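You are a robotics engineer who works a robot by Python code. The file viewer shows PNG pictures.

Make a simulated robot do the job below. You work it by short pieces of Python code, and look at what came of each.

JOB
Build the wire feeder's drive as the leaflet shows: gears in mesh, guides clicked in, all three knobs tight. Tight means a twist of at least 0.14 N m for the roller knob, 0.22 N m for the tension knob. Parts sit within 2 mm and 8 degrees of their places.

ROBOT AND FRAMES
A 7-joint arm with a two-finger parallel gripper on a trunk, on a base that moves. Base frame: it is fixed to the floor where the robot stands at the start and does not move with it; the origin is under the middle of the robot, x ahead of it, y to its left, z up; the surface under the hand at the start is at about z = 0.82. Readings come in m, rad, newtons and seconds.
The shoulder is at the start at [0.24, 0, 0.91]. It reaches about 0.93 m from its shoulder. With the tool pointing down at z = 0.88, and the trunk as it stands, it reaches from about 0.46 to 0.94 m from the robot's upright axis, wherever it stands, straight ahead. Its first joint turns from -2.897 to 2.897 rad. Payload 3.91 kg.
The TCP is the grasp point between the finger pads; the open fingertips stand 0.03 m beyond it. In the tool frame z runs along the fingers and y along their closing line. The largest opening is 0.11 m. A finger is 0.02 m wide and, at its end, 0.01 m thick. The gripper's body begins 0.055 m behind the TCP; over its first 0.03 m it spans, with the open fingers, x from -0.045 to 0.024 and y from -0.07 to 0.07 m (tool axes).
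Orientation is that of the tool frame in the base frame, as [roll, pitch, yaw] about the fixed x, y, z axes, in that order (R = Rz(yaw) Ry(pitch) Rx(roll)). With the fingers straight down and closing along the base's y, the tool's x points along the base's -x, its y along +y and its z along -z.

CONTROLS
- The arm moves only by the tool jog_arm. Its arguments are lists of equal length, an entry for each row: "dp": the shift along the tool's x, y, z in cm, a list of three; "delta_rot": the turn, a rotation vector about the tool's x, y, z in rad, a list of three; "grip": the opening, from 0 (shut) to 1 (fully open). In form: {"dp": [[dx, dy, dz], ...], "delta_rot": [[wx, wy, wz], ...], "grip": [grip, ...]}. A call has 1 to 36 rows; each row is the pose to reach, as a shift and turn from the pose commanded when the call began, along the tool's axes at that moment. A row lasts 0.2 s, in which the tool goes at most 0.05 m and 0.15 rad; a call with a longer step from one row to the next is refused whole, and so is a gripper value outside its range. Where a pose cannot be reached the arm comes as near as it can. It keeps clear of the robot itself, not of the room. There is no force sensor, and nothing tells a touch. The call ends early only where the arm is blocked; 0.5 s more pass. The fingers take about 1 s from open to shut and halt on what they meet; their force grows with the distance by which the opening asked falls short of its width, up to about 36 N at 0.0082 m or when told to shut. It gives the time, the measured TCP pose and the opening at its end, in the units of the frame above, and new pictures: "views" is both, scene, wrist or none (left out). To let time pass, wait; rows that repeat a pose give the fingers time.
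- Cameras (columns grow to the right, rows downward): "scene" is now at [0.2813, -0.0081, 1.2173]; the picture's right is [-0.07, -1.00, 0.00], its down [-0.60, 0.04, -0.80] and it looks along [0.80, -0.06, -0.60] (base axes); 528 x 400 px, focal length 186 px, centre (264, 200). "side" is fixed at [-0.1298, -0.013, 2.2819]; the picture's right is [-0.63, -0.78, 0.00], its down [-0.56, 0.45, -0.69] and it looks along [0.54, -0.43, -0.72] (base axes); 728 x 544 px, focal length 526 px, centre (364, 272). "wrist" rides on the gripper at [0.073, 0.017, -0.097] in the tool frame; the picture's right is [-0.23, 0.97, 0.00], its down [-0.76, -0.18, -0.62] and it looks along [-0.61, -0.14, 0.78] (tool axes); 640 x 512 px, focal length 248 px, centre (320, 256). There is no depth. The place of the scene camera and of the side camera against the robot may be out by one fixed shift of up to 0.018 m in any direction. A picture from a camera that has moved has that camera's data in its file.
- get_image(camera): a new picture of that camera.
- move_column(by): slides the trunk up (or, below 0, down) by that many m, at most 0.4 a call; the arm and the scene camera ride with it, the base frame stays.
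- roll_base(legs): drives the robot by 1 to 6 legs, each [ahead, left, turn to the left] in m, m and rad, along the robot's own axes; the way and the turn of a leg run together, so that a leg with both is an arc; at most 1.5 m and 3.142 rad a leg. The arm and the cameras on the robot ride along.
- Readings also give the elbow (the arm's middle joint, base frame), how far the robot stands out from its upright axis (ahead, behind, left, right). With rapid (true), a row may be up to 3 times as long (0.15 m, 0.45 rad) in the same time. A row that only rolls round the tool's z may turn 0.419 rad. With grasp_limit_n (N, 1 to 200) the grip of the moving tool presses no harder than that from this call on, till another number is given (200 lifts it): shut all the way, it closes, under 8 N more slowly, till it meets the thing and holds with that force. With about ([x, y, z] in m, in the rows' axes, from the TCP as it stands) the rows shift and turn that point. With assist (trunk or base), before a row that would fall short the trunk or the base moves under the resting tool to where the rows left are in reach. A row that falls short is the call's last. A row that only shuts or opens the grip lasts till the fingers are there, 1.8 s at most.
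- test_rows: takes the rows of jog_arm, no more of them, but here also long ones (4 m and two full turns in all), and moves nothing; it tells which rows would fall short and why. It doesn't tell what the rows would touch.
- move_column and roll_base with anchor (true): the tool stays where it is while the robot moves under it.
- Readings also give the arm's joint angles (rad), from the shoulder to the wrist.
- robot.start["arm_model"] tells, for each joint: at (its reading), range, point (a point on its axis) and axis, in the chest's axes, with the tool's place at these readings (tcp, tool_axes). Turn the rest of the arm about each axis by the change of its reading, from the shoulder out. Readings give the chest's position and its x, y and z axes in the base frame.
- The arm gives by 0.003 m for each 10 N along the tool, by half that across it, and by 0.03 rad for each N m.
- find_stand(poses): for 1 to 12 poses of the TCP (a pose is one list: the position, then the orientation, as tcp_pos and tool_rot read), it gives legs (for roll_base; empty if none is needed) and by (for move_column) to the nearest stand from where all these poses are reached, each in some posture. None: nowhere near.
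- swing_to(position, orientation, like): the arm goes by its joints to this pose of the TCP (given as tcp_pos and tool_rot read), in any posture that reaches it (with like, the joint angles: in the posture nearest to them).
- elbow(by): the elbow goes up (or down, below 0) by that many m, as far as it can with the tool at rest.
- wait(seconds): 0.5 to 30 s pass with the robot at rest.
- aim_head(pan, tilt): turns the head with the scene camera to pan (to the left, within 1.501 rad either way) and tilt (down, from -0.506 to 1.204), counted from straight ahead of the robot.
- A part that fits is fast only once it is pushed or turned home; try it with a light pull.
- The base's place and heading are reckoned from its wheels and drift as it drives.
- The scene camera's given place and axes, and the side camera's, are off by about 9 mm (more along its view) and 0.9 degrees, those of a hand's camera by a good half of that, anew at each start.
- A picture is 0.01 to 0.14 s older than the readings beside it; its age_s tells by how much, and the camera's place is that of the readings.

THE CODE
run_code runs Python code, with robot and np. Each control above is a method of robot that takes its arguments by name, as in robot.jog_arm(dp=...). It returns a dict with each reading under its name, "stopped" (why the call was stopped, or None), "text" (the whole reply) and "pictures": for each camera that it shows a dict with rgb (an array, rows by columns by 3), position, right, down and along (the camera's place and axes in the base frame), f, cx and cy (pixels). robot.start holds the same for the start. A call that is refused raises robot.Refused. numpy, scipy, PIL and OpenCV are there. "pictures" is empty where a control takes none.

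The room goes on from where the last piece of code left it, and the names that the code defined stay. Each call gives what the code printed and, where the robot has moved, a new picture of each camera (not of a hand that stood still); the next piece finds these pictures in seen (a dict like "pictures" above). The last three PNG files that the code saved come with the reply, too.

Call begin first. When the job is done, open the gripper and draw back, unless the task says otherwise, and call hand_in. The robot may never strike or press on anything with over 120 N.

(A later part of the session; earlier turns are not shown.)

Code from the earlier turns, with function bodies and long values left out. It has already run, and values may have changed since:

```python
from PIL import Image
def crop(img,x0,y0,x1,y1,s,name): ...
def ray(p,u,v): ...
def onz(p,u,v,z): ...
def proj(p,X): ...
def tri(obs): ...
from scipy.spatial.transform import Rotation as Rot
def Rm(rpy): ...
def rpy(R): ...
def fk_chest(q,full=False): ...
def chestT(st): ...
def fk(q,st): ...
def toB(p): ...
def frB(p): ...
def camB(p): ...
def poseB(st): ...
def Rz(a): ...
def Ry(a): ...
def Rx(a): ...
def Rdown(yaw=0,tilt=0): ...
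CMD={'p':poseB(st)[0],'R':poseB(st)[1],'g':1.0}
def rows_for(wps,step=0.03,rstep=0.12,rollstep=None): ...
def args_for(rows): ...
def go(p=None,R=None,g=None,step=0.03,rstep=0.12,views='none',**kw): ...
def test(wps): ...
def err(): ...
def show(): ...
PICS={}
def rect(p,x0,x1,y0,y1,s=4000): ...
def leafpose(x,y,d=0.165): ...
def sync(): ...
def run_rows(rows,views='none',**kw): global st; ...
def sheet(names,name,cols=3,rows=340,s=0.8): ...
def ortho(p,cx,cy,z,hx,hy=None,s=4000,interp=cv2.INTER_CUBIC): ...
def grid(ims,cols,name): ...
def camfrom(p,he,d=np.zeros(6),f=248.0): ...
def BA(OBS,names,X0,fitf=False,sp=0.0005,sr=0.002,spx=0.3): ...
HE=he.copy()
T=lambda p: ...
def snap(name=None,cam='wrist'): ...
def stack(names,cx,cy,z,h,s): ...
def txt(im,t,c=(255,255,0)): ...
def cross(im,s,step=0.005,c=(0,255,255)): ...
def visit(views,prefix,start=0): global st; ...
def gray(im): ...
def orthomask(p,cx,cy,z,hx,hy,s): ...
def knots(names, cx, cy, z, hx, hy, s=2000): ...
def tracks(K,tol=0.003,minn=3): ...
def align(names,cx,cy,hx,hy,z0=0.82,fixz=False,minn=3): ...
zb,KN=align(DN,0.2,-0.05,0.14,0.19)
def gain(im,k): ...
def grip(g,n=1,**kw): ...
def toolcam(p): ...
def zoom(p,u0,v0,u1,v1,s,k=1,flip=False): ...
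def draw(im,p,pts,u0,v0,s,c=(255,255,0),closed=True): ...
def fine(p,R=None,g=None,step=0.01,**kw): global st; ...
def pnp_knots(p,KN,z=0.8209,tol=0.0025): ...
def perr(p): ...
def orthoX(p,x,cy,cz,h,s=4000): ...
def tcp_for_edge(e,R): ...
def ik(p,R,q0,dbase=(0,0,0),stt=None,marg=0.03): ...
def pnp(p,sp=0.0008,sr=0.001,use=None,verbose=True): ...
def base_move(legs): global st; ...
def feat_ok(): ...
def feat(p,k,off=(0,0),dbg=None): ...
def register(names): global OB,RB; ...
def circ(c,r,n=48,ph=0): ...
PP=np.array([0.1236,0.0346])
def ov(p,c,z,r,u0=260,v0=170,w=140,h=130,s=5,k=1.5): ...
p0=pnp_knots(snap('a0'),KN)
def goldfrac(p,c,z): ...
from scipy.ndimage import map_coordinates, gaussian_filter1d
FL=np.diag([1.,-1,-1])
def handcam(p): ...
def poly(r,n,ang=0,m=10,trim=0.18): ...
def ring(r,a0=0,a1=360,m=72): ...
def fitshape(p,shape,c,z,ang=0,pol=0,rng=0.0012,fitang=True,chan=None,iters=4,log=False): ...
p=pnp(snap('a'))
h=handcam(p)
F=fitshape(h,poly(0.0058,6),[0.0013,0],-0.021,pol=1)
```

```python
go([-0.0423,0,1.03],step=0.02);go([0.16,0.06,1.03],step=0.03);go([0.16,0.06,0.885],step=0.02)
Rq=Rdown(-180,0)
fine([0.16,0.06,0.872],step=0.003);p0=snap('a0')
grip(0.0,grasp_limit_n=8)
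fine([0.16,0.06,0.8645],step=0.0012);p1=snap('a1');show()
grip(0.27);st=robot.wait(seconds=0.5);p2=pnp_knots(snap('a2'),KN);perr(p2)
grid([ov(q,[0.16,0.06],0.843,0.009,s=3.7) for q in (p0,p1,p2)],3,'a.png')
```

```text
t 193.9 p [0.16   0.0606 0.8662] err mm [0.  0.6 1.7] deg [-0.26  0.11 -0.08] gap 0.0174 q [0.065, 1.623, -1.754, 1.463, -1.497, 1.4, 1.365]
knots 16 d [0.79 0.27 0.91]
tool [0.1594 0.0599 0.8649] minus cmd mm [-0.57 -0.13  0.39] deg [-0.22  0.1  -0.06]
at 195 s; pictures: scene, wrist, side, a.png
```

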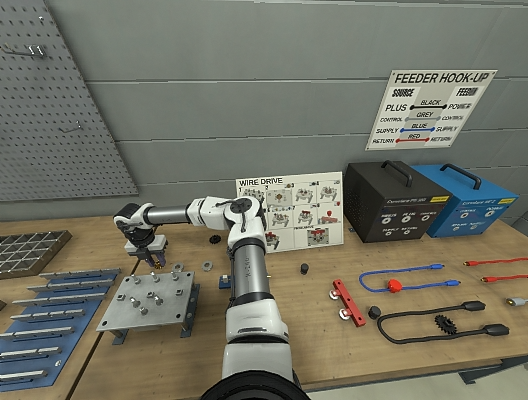

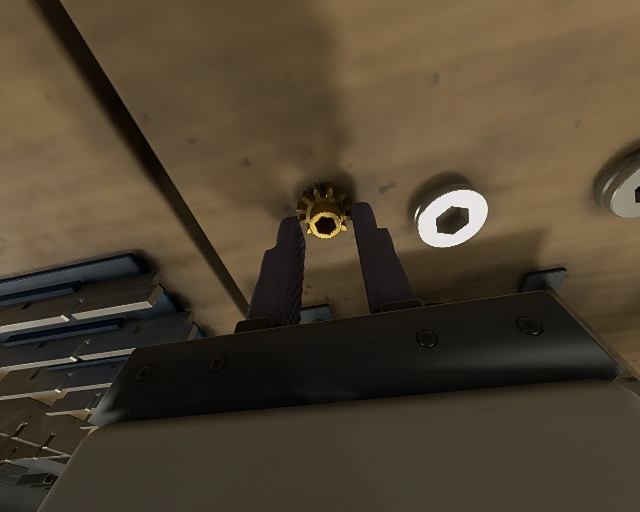

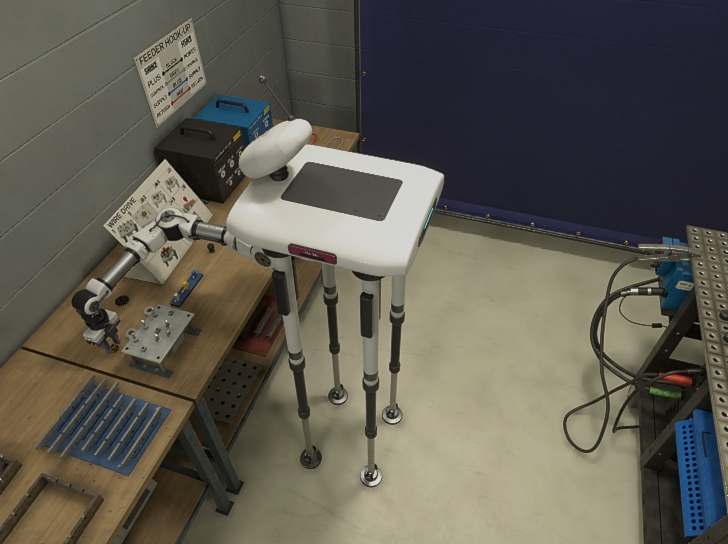

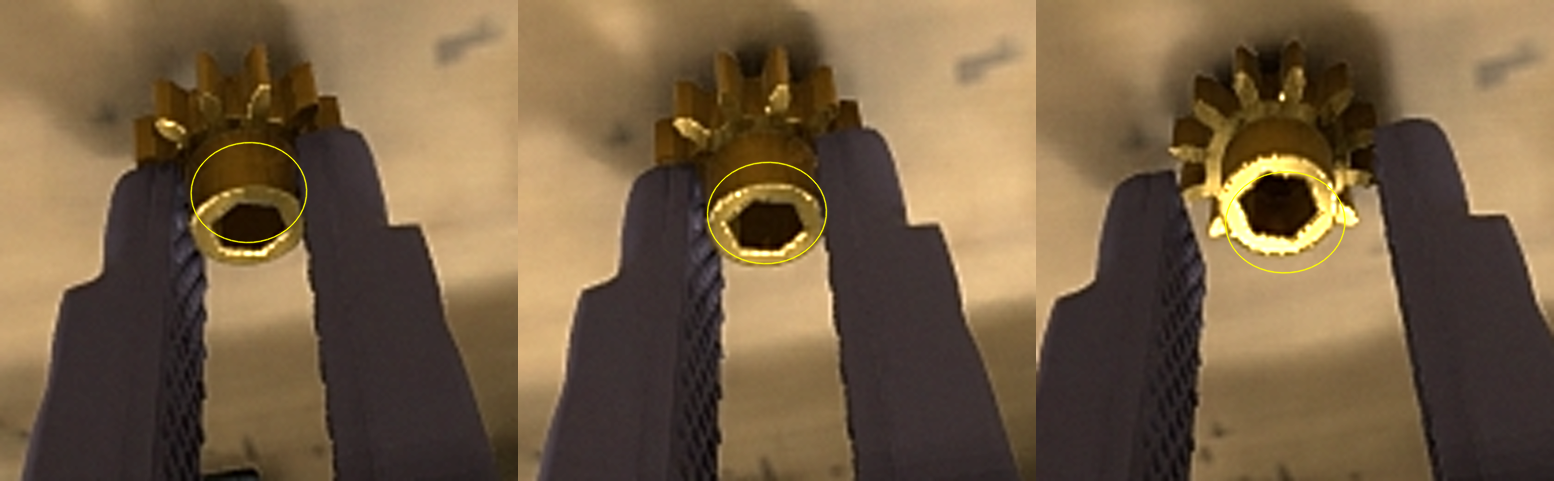

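```python
F=fitshape(p2,poly(0.0058,6),[0.163,0.060],0.843,ang=9,pol=1);print(F)
PP=F['c'];e=p2['tp']-CMD['p'];CMD['p']=CMD['p']+e
fine([*PP,0.8622],step=0.002);p0=pnp_knots(snap('a0'),KN);perr(p0)
grip(0.0,grasp_limit_n=200);st=robot.wait(seconds=0.5);show();p1=pnp_knots(snap('a1'),KN);perr(p1)
F1=fitshape(p1,poly(0.0058,6),PP,0.843,ang=F['ang'],pol=1);print(F1)
zt=p1['tp'][2]-0.843;print('hub top in tool z',zt)
go([*PP,0.88],step=0.004);go([*PP,1.03],step=0.025);go([-0.0423,0,1.03],step=0.03);fine([-0.0423,0,0.99]);p=pnp(snap('a'));perr(p)
for q in (p1,p):
    h=handcam(q);print(fitshape(h,poly(0.0058,6),[0.0,0],-zt,ang=F['ang'],pol=1))
grid([cross(gain(ortho(handcam(q),0,0,z,0.022,s=9000),1.5),9000) for q in (p1,p) for z in (-zt,-zt-0.012,-zt-0.022)],3,'a.png')
```

```text
{'c': array([0.1634, 0.0603]), 'ang': 6.92, 'grow': np.float64(0.46), 'res': 0.103}
knots 12 d [-0.39 -0.89  1.55]
tool [0.1629 0.0601 0.8617] minus cmd mm [-0.51 -0.2  -0.46] deg [-0.22  0.03 -0.1 ]
t 197.9 p [0.1631 0.0615 0.8604] err mm [-0.3  1.2 -1.8] deg [-0.26  0.11 -0.08] gap 0.0168 q [0.061, 1.616, -1.759, 1.449, -1.503, 1.393, 1.356]
knots 12 d [-0.41 -0.88  1.56]
tool [0.1629 0.0601 0.8617] minus cmd mm [-0.51 -0.2  -0.46] deg [-0.22  0.05 -0.08]
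{'c': array([0.1634, 0.0603]), 'ang': 6.15, 'grow': np.float64(0.49), 'res': 0.147}
hub top in tool z 0.018739284236463538
feat [0, 4, 5, 6] rms 0.21 d [-0.15  0.77  0.5 ] [ 0.06 -0.03  0.04]
tool [-0.0423 -0.0007  0.9902] minus cmd mm [-0.02 -0.68  0.24] deg [-0.14  0.11 -0.06]
{'c': array([0.0005, 0.0003]), 'ang': 5.27, 'grow': np.float64(0.48), 'res': 0.135}
{'c': array([0.0006, 0.0003]), 'ang': 6.39, 'grow': np.float64(0.49), 'res': 0.108}
at 205 s; pictures: scene, wrist, side, a.png
```

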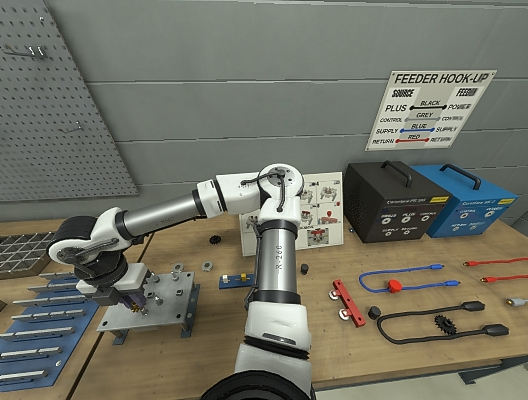

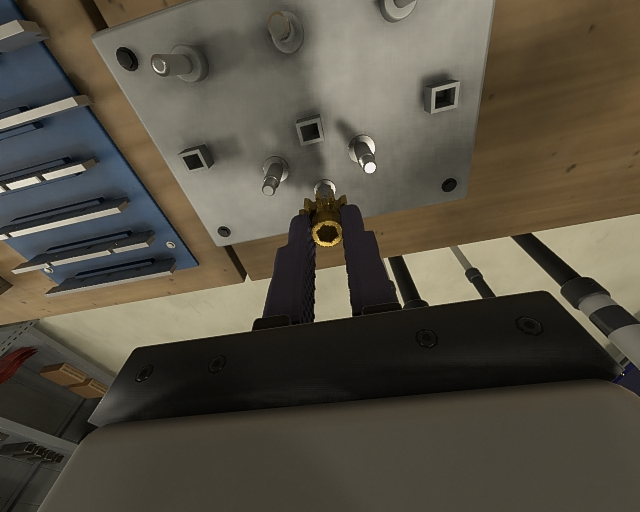

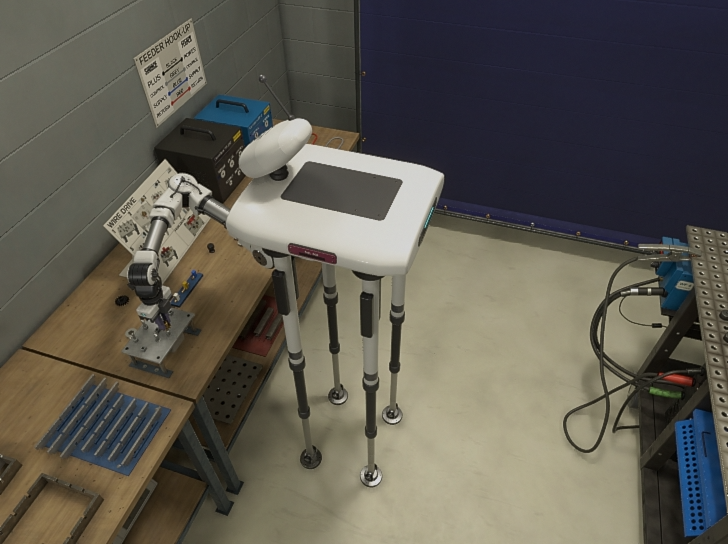

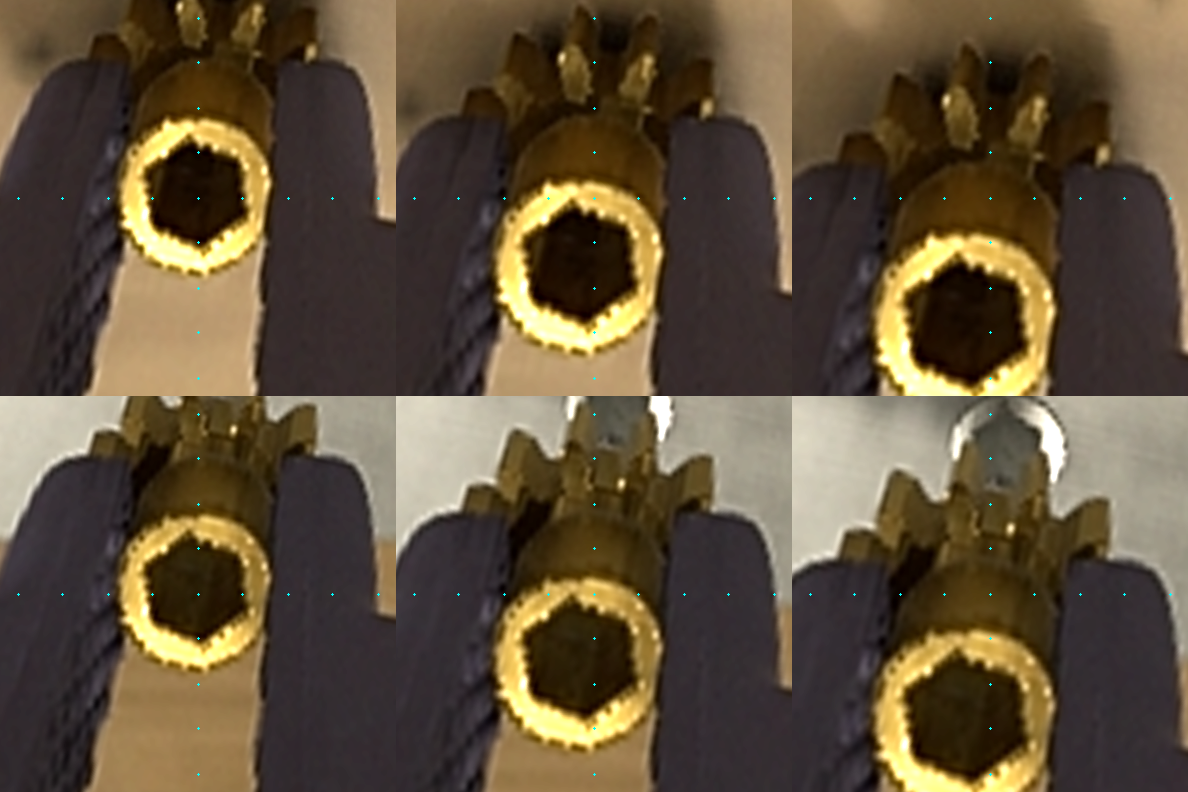

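```python
def held(p,off): return p['tp']+p['tR']@FL@np.array(off)
def servo(target,off,R=None,tol=0.00025,n=5,zt=0.0006,k=0.9,use=None,loc=None):
    # bring the held point (hand frame offset) to target
    R=CMD['R'] if R is None else R;target=np.array(target,float);loc=loc or (lambda p:pnp(p,use=use,verbose=False))
    fine(target-R@FL@np.array(off),R,step=0.004)
    for i in range(n):
        p=loc(snap('s'));e=held(p,off)-target;print('servo',(e*1000).round(2),'tilt',np.degrees(Rot.from_matrix(p['tR']@R.T).as_rotvec()).round(2))
        if (np.hypot(*e[:2])<tol and abs(e[2])<zt) or i==n-1: break
        fine(CMD['p']-k*e,step=0.004)
    return p
def down(dz,off,step=0.001,use=None,dxy=(0,0)):
    fine(CMD['p']+[dxy[0],dxy[1],-dz],step=step);p=pnp(snap('s'),use=use,verbose=False)
    print('held',(held(p,off)*1000).round(2),'tool-cmd',((p['tp']-CMD['p'])*1000).round(2),np.degrees(Rot.from_matrix(p['tR']@CMD['R'].T).as_rotvec()).round(2),'gap',st['finger_gap']);return p
OFF=[0.0006,0.0002,-0.0407]
p=servo([-0.0423,0,0.937],OFF,Rdown(-186.6))
ps=[p]
ps.append(down(0.005,OFF));
grid([zoom(q,270,160,390,270,6,1.4) for q in ps],2,'a.png')
```

```text
servo [-0.47  0.49  0.09] tilt [-0.21  0.09  0.2 ]
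servo [-0.4   0.46  0.15] tilt [-0.21  0.09  0.21]
servo [-0.42 -0.51  0.21] tilt [-0.26  0.23  0.18]
servo [-0.43 -0.5   0.12] tilt [-0.26  0.23  0.19]
servo [ 0.68  0.43 -0.15] tilt [-0.28  0.13  0.21]
held [-41.54   0.4  932.35] tool-cmd [-0.66  0.52  0.88] [-0.23  0.17  0.18] gap 0.0168
at 211 s; pictures: scene, wrist, side, a.png
```

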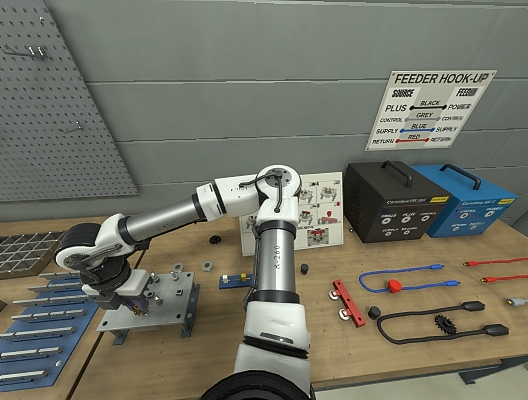

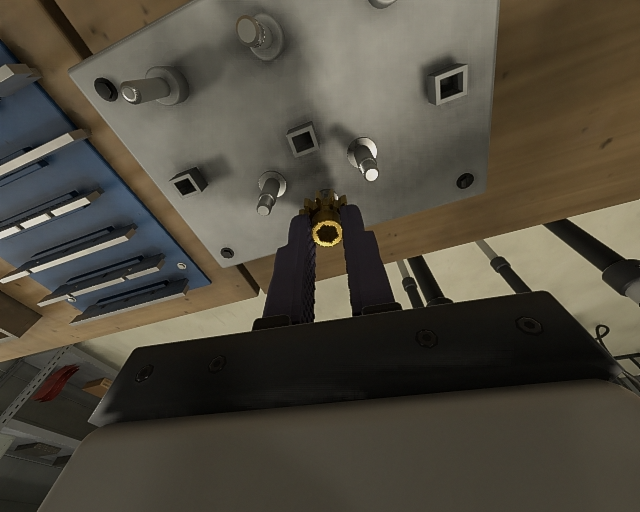

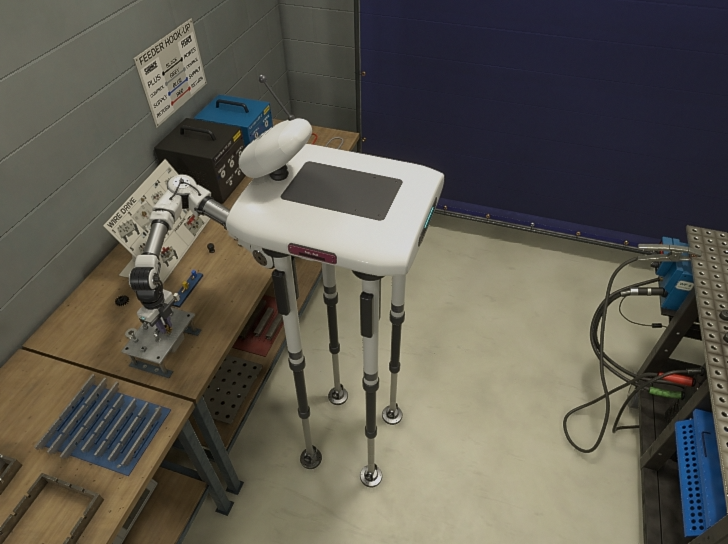

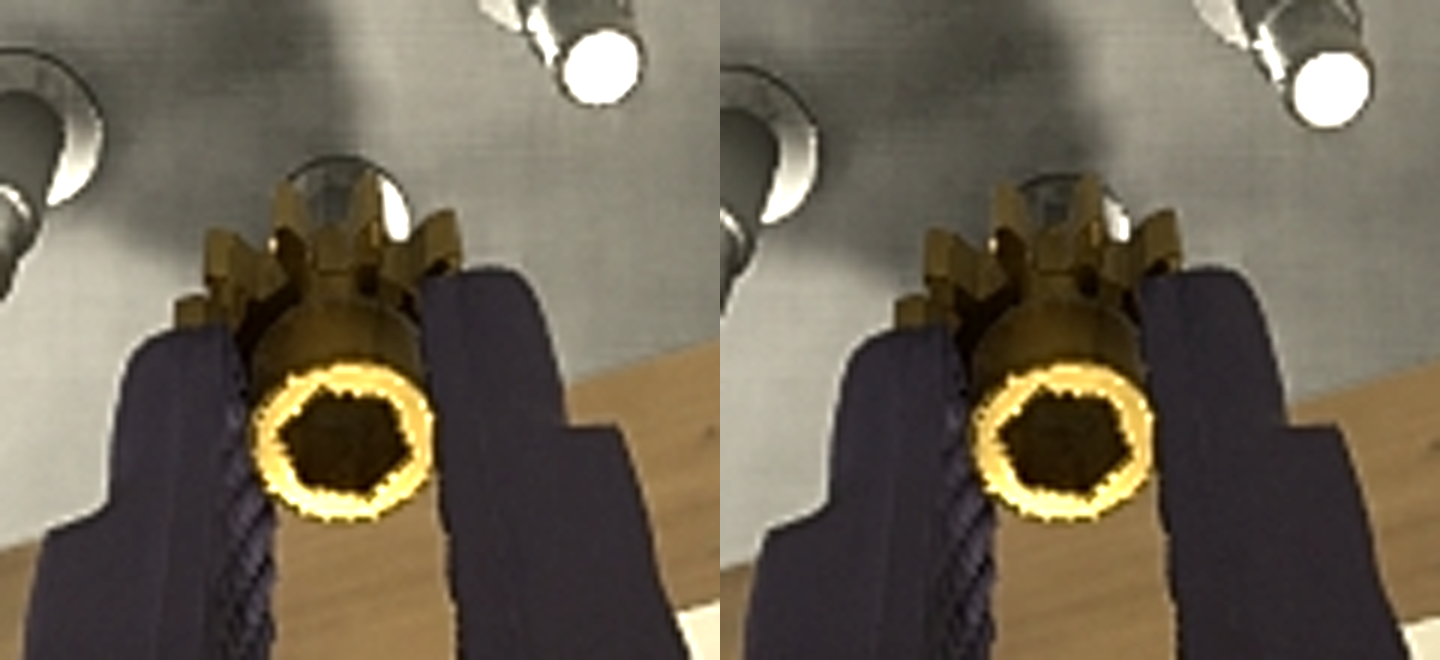

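```python
ps=[down(0.004,OFF,dxy=(-0.0004,-0.0002))]
for dz in (0.006,0.005,0.004):
    p=ps[-1]
    if (p['tp']-CMD['p'])[2]>0.002: print('held up');break
    ps.append(down(dz,OFF))
grid([zoom(q,270,160,390,270,3.2,1.4) for q in ps],4,'a.png')
```

```text
held [-41.79  -0.26 927.6 ] tool-cmd [-0.4   0.08  0.13] [-0.26  0.34  0.24] gap 0.0168
held [-41.84  -0.02 921.29] tool-cmd [-0.65  0.3  -0.18] [-0.25  0.05  0.17] gap 0.0168
held [-41.88  -0.08 917.37] tool-cmd [-0.56  0.24  0.89] [-0.23  0.24  0.18] gap 0.0168
held [-42.07  -0.13 913.16] tool-cmd [-0.8   0.24  0.69] [-0.31  0.17  0.23] gap 0.0168
at 218 s; pictures: scene, wrist, side, a.png
```

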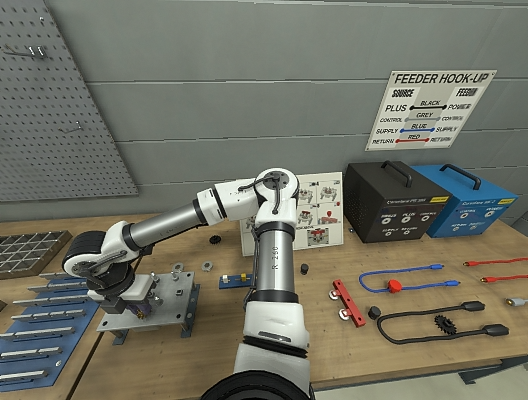

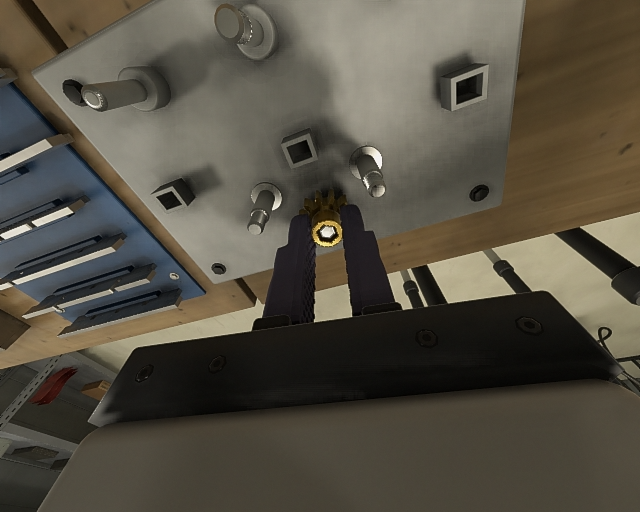

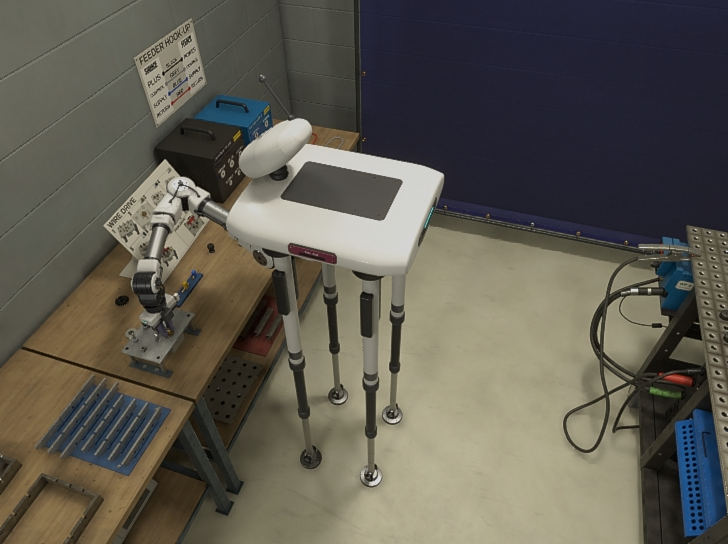

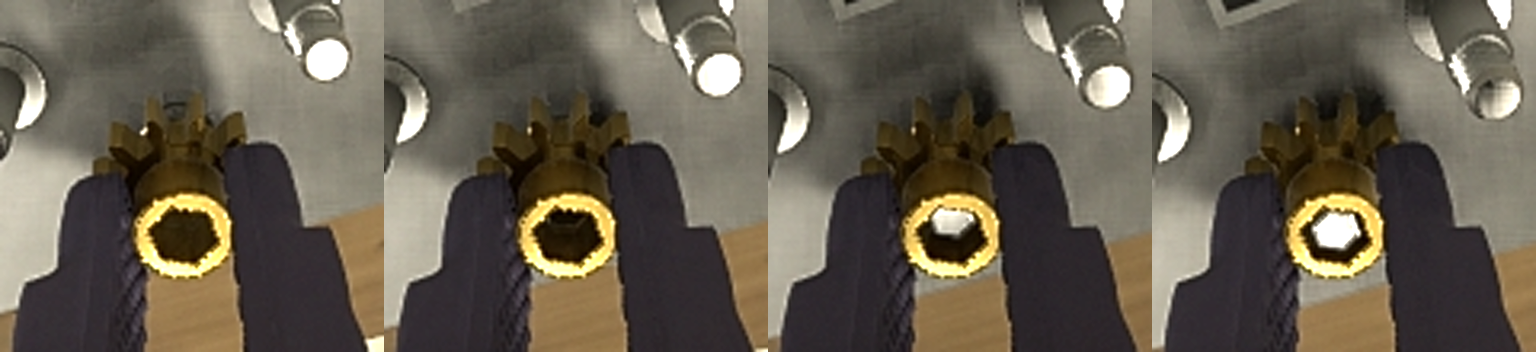

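```python
p=down(0.002,OFF)
fine(CMD['p']+[0,0,0.0015],step=0.001);grip(0.24);go(CMD['p']+[0,0,0.03],step=0.005)
IN=visit([(-180,0,[-0.08,0.0,1.01]),(-140,0,[-0.06,0.0,1.01])],'I')
for n in IN: PICS[n]=pnp(PICS[n])
grid([txt(cross(gain(ortho(PICS[n],-0.0423,0,z,0.024,s=9000),1.2),9000),str(z)) for n in IN for z in (0.9135,0.9235,0.9355)],3,'a.png')
```

```text
held [-42.1   -0.11 913.09] tool-cmd [-0.88  0.23  2.62] [-0.26  0.11  0.22] gap 0.0168
t 223.8 p [-0.0805 -0.0017  1.0109] err mm [-0.5 -1.7  0.9] deg [-0.21  0.06 -0.14] gap 0.0269 q [0.267, 1.89, -1.431, 2.25, -1.234, 1.478, 1.967]
t 226.1 p [-0.0619  0.001   1.0081] err mm [-1.9  1.  -1.9] deg [-0.18  0.07 -0.09] gap 0.0269 q [0.264, 1.792, -1.407, 2.208, -1.293, 1.573, 1.241]
feat [2, 3, 4, 5] rms 0.07 d [1.92 0.09 0.2 ] [ 0.04 -0.01  0.03]
feat [1, 2, 4, 5, 6] rms 0.06 d [2.39 0.56 0.41] [ 0.   -0.01  0.02]
at 226 s; pictures: scene, wrist, side, a.png
```

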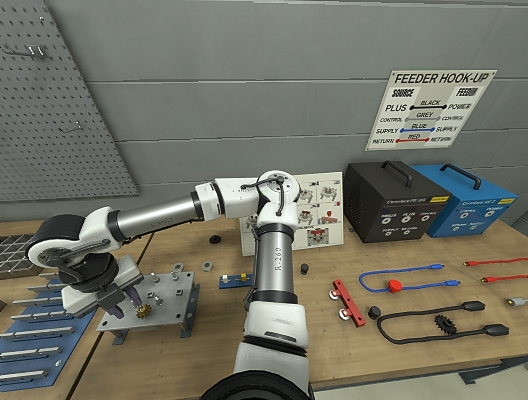

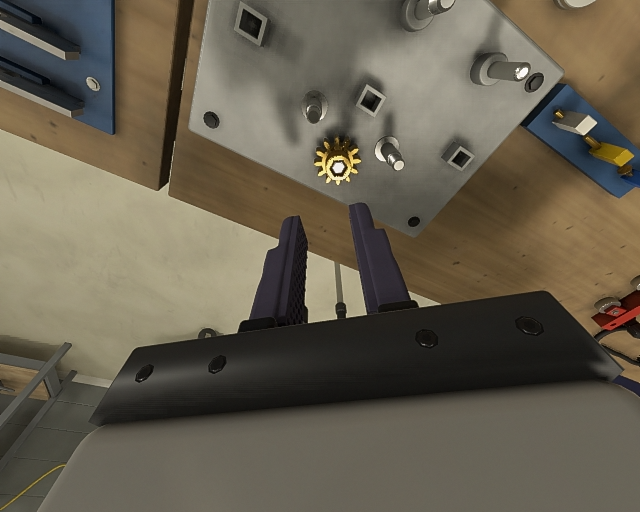

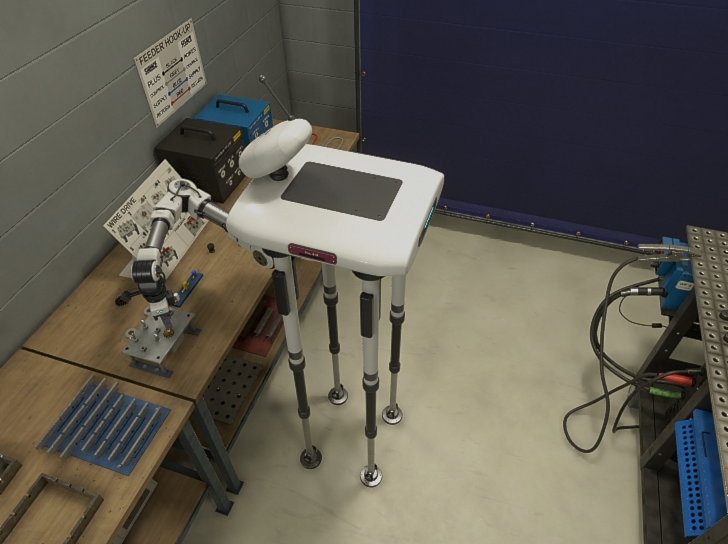

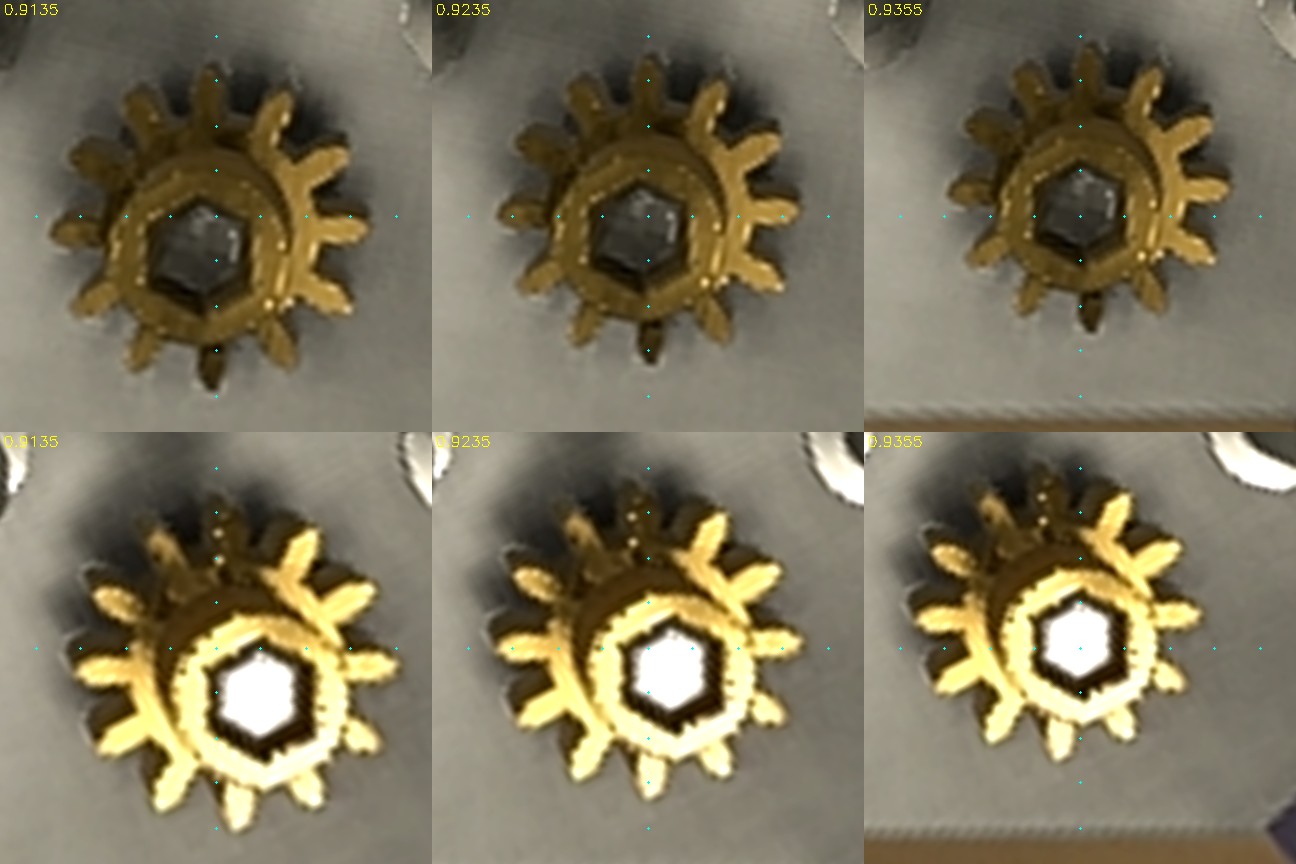

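```python
G1=np.array([0.269,-0.131])
go([0.0,-0.02,1.04],Rdown(-100),0.4)
JN=visit([(-40,0,[0.22,-0.1,1.02]),(-10,0,[0.29,-0.125,0.90]),(-50,0,[0.285,-0.14,0.90]),(-90,0,[0.27,-0.14,0.91])],'J')[1:]
for n in JN: PICS[n]=pnp_knots(PICS[n],KN)
grid([txt(cross(gain(ortho(PICS[n],*G1,z,0.028,s=8000),2.5),8000),str(z)) for z in (0.831,0.843) for n in JN],3,'a.png')
```

```text
t 230.8 p [ 0.2215 -0.0982  1.0205] err mm [1.5 1.8 0.5] deg [-0.31  0.04 -0.05] gap 0.0439 q [0.405, 1.672, -1.405, 1.518, -1.478, 1.747, -1.337]
t 232.7 p [ 0.2908 -0.1242  0.9006] err mm [0.8 0.8 0.6] deg [-0.22  0.27  0.04] gap 0.0439 q [0.358, 1.525, -1.546, 1.274, -1.62, 1.585, -2.072]
t 234.7 p [ 0.2846 -0.1392  0.8986] err mm [-0.4  0.8 -1.4] deg [-0.01  0.11  0.21] gap 0.0439 q [0.405, 1.513, -1.532, 1.325, -1.635, 1.595, -1.375]
t 236.8 p [ 0.2706 -0.1387  0.9101] err mm [0.6 1.3 0.1] deg [-0.06  0.15  0.33] gap 0.0439 q [0.435, 1.522, -1.52, 1.4, -1.625, 1.614, -0.634]
knots 4 d [-0.29  2.08 -0.37]
knots 3 d [-0.6   1.49 -0.11]
knots 3 d [-1.12  1.85  0.82]
at 237 s; pictures: scene, wrist, side, a.png
```

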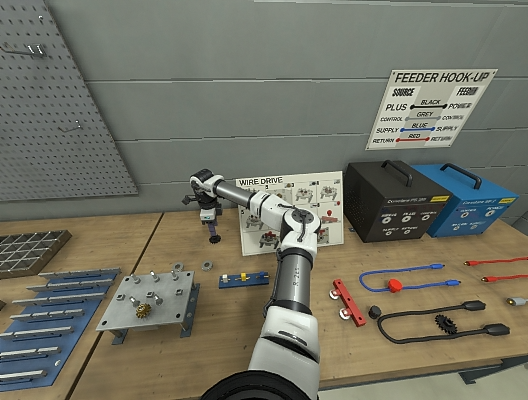

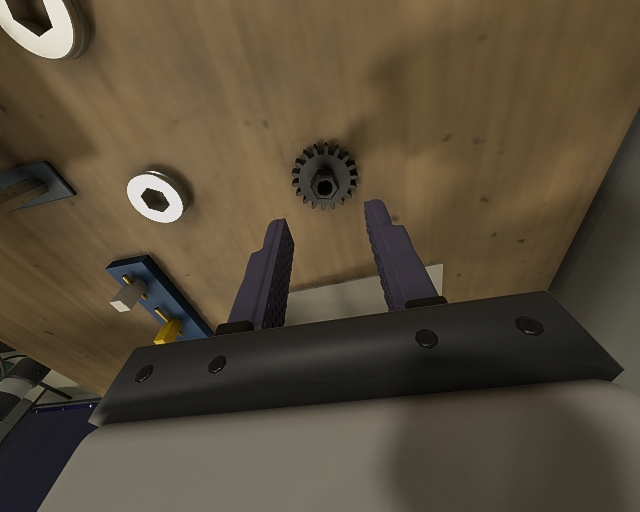

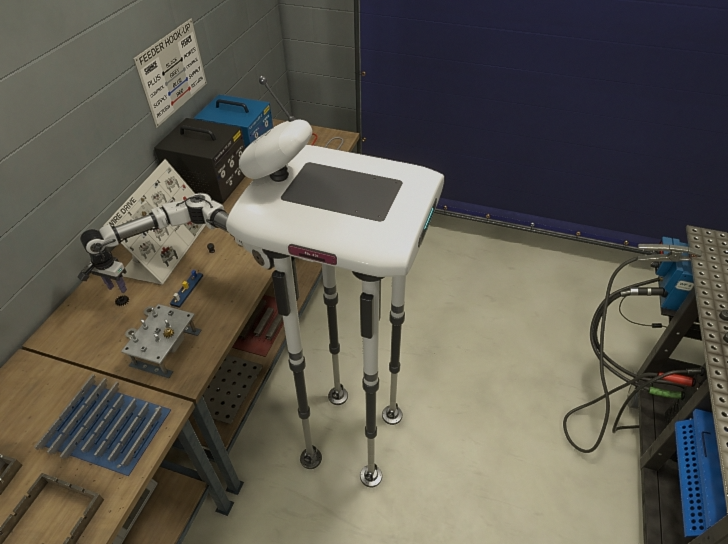

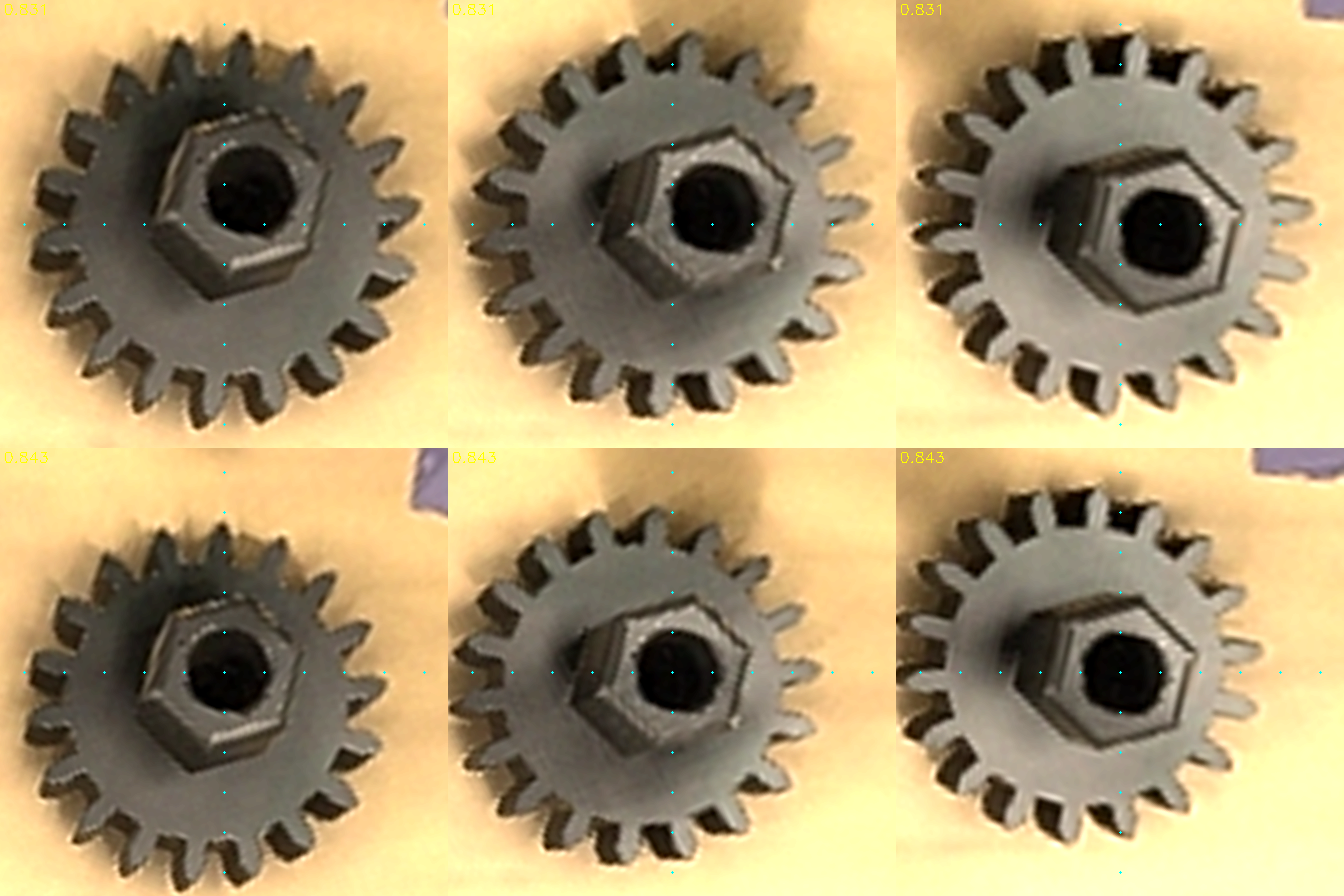

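```python
G1=np.array([0.269,-0.1315])
def locgear(p,c,z=0.843):
    F=fitshape(p,ring(0.0051),c,z,pol=1,fitang=False,log=True,rng=0.002);return F
go([*G1,0.90],Rdown(-15),0.3)
fine([*G1,0.879],step=0.005);p0=snap('a0');F=locgear(p0,G1);print(F,p0['tp'])
Image.fromarray(ov(p0,F['c'],0.843,0.005,k=2.5)).save('a.png')
```

```text
{'c': array([ 0.269 , -0.1325]), 'ang': 0.0, 'grow': np.float64(-0.02), 'res': 0.095} [ 0.2678 -0.1308  0.8789]
at 241 s; pictures: scene, wrist, side, a.png
```

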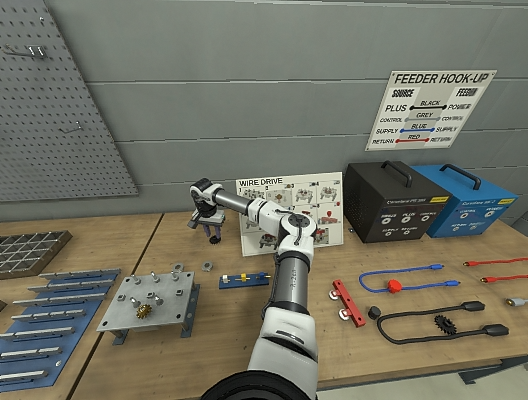

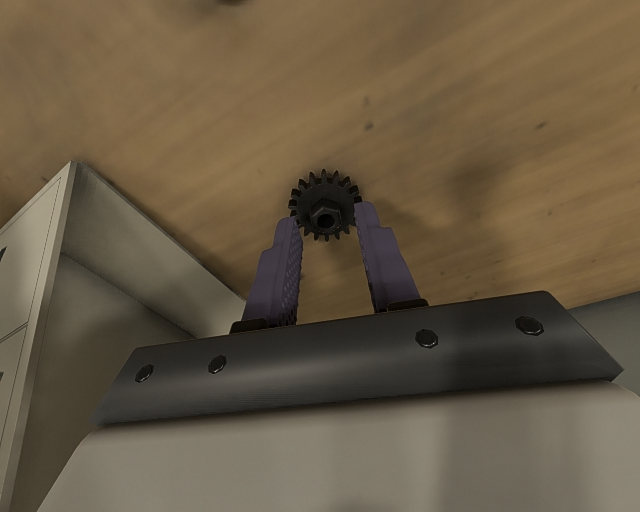

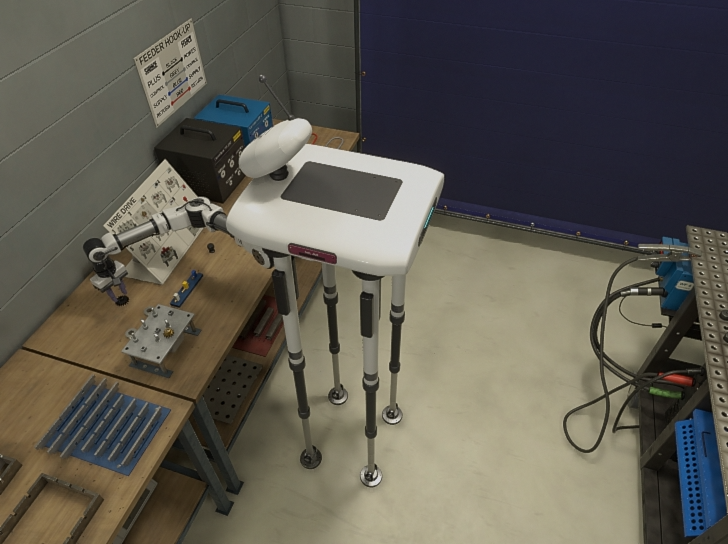

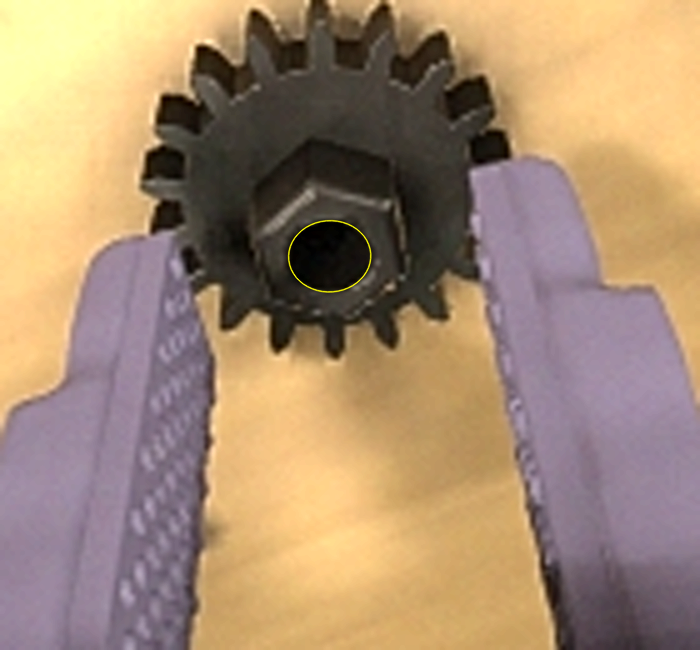

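```python
PICS['J4']=p0
for n in JN: PICS[n]=camfrom(PICS[n],HE)
_,KN1=align(JN+['J4'],0.28,-0.10,0.13,0.13,z0=0.8209,fixz=True,minn=2)
Fs=[locgear(PICS[n],G1) for n in JN+['J4']];print([f['c'] for f in Fs]);G1=np.mean([f['c'] for f in Fs],0)
p0=PICS['J4'];perr(p0)
CMD['p']=p0['tp'].copy()
fine([*G1,0.8625],step=0.002);p1=pnp_knots(snap('a1'),KN1);perr(p1);F=locgear(p1,G1);print(F)
if np.linalg.norm(F['c']-G1)<0.001 and F['res']<0.25:
    grip(0.0);st=robot.wait(seconds=0.5);show();p1=pnp_knots(snap('a1'),KN1);perr(p1)
    zt=p1['tp'][2]-0.843;print('zt',zt)
    go([*G1,0.88],step=0.004);fine([G1[0]-0.02,G1[1]+0.02,0.95],step=0.02);p2=snap('a2')
    for q in (p1,p2): print(locgear(handcam(q),[0,0],-zt))
    grid([cross(gain(ortho(handcam(q),0,0,z,0.028,s=8000),2.5),8000) for q in (p1,p2) for z in (-zt,-zt-0.012,-zt-0.022)],3,'a.png')
```

```text
tracks 9
[8, 4, 6, 5]
z 0.8208999599239718 med px 0.036890479943934906
[[ 0.13  0.4  -0.51  0.01  0.01 -0.03]
 [-0.15 -0.17 -0.51 -0.01  0.01  0.03]
 [-0.35  0.33  1.41  0.01  0.    0.05]
 [ 0.38 -0.73  0.47  0.   -0.01 -0.05]]
[array([ 0.2696, -0.1331]), array([ 0.2696, -0.1333]), array([ 0.2695, -0.1333]), array([ 0.2697, -0.1333])]
tool [ 0.2682 -0.1315  0.8794] minus cmd mm [-0.81  0.02  0.36] deg [-0.14 -0.06 -0.04]
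knots 5 d [ 0.6  -0.34  0.16]
tool [ 0.2692 -0.1332  0.8619] minus cmd mm [-0.36  0.08 -0.56] deg [-0.07 -0.11 -0.08]
{'c': array([ 0.2696, -0.1333]), 'ang': 0.0, 'grow': np.float64(-0.02), 'res': 0.087}
t 245.1 p [ 0.2696 -0.1329  0.8612] err mm [ 0.   0.4 -1.3] deg [-0.03  0.01  0.05] gap 0.0177 q [0.421, 1.461, -1.58, 1.384, -1.679, 1.541, -1.936]
knots 6 d [ 0.61 -0.39  0.1 ]
tool [ 0.2692 -0.1332  0.862 ] minus cmd mm [-0.39  0.02 -0.53] deg [-0.02 -0.1  -0.08]
zt 0.018968224012231638
{'c': array([-0.0003,  0.0004]), 'ang': 0.0, 'grow': np.float64(0.05), 'res': 0.084}
{'c': array([-0.0004,  0.0005]), 'ang': 0.0, 'grow': np.float64(0.09), 'res': 0.163}
at 248 s; pictures: scene, wrist, side, a.png
```

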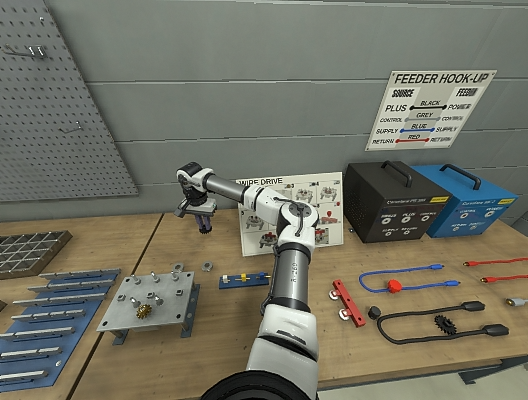

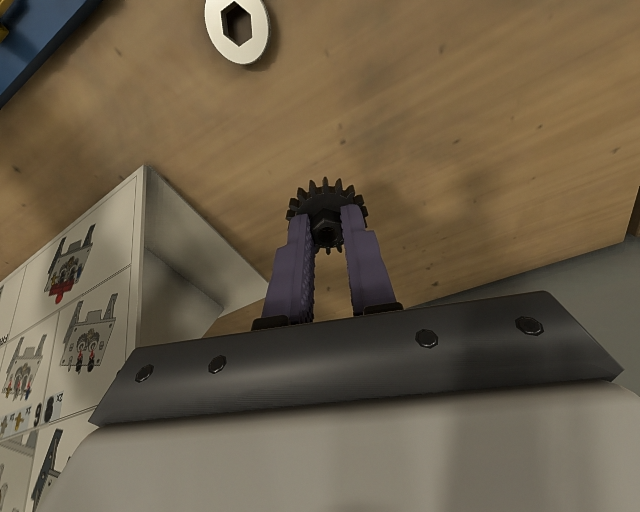

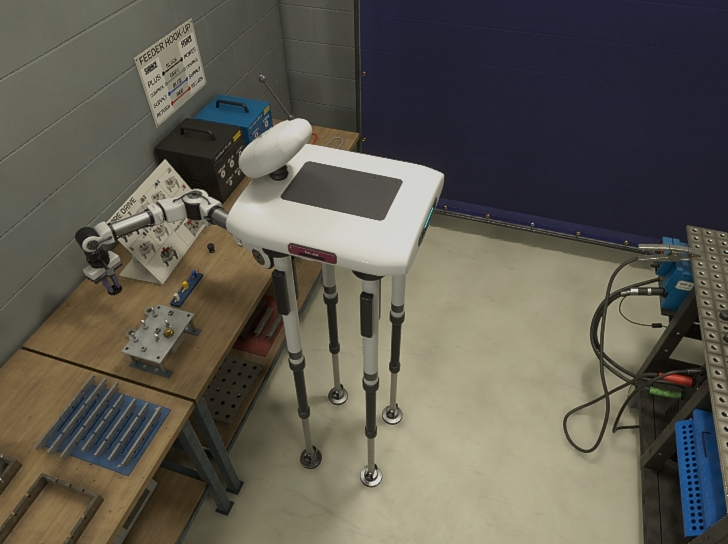

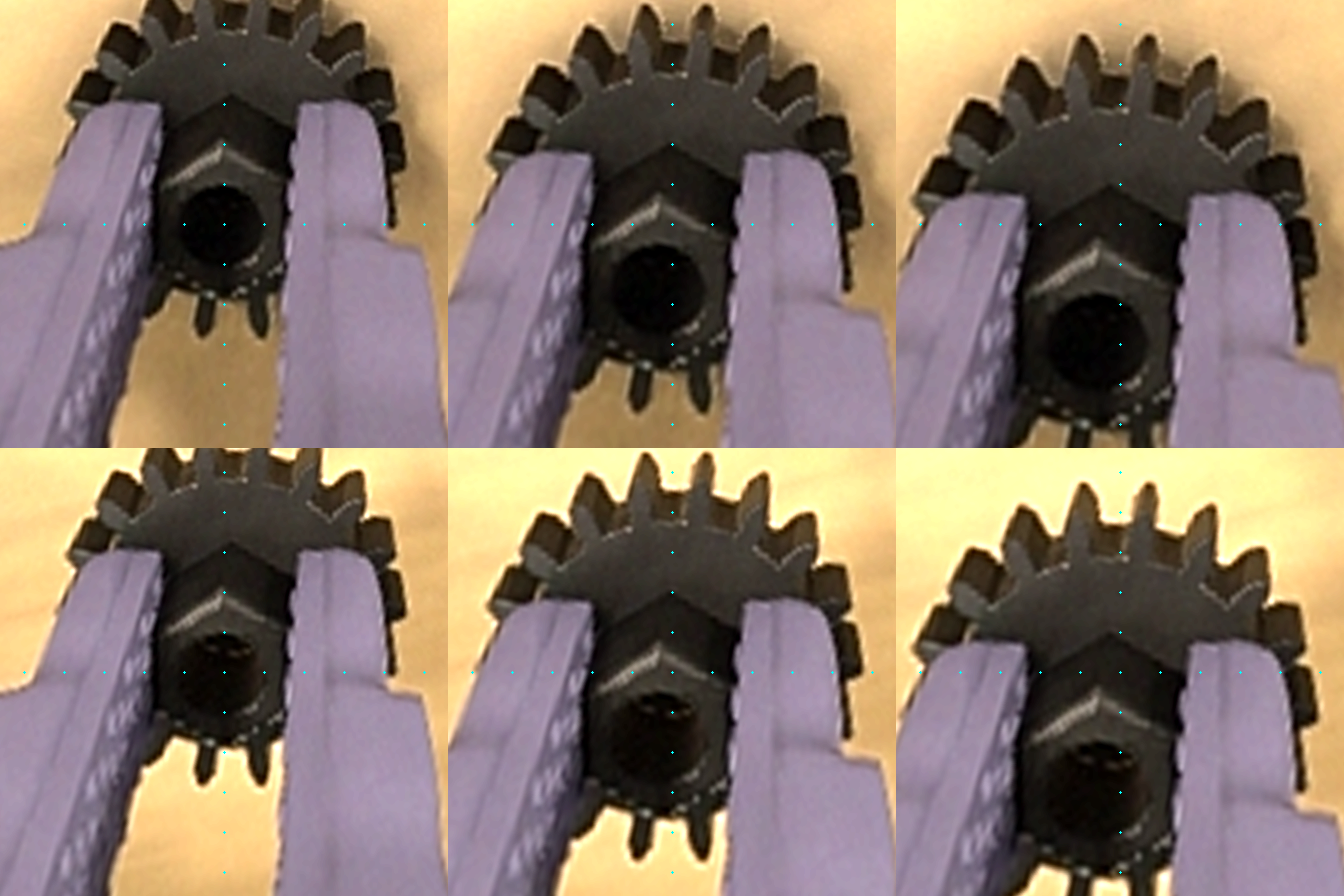

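```python
OFF=[-0.0003,0.0004,-(0.019+0.022)]
LP=np.array([-0.0197,0.0297]);RP=np.array([-0.0197,-0.0297])
go([0.2,-0.09,1.035],Rdown(-60));go([*LP,1.035],Rdown(-172.7));fine([*LP,1.0],step=0.01)
p=pnp(snap('a'));perr(p);print(locgear(handcam(p),[0,0],-0.019))
CMD['p']=p['tp'].copy()
p=servo([*LP,0.951],OFF,tol=0.0005,n=3)
ps=[p,down(0.008,OFF)]
grid([zoom(q,250,140,410,280,4.5,1.8) for q in ps],2,'a.png')
```

```text
feat [0, 1, 2, 4, 5, 6] rms 0.06 d [ 0.86 -0.28  0.29] [-0.   -0.01  0.01]
tool [-0.0197  0.0297  0.9997] minus cmd mm [ 0.01  0.02 -0.31] deg [-0.04  0.19  0.42]
{'c': array([-0.0003,  0.0005]), 'ang': 0.0, 'grow': np.float64(0.05), 'res': 0.09}
servo [-0.1  -0.64 -0.83] tilt [-0.08  0.15  0.43]
servo [0.06 0.35 0.85] tilt [-0.06  0.2   0.42]
servo [0.27 0.45 0.01] tilt [-0.11  0.28  0.41]
held [-19.27  29.45 942.74] tool-cmd [ 0.58 -0.46 -0.24] [-0.06  0.24  0.41] gap 0.0177
at 261 s; pictures: scene, wrist, side, a.png
```

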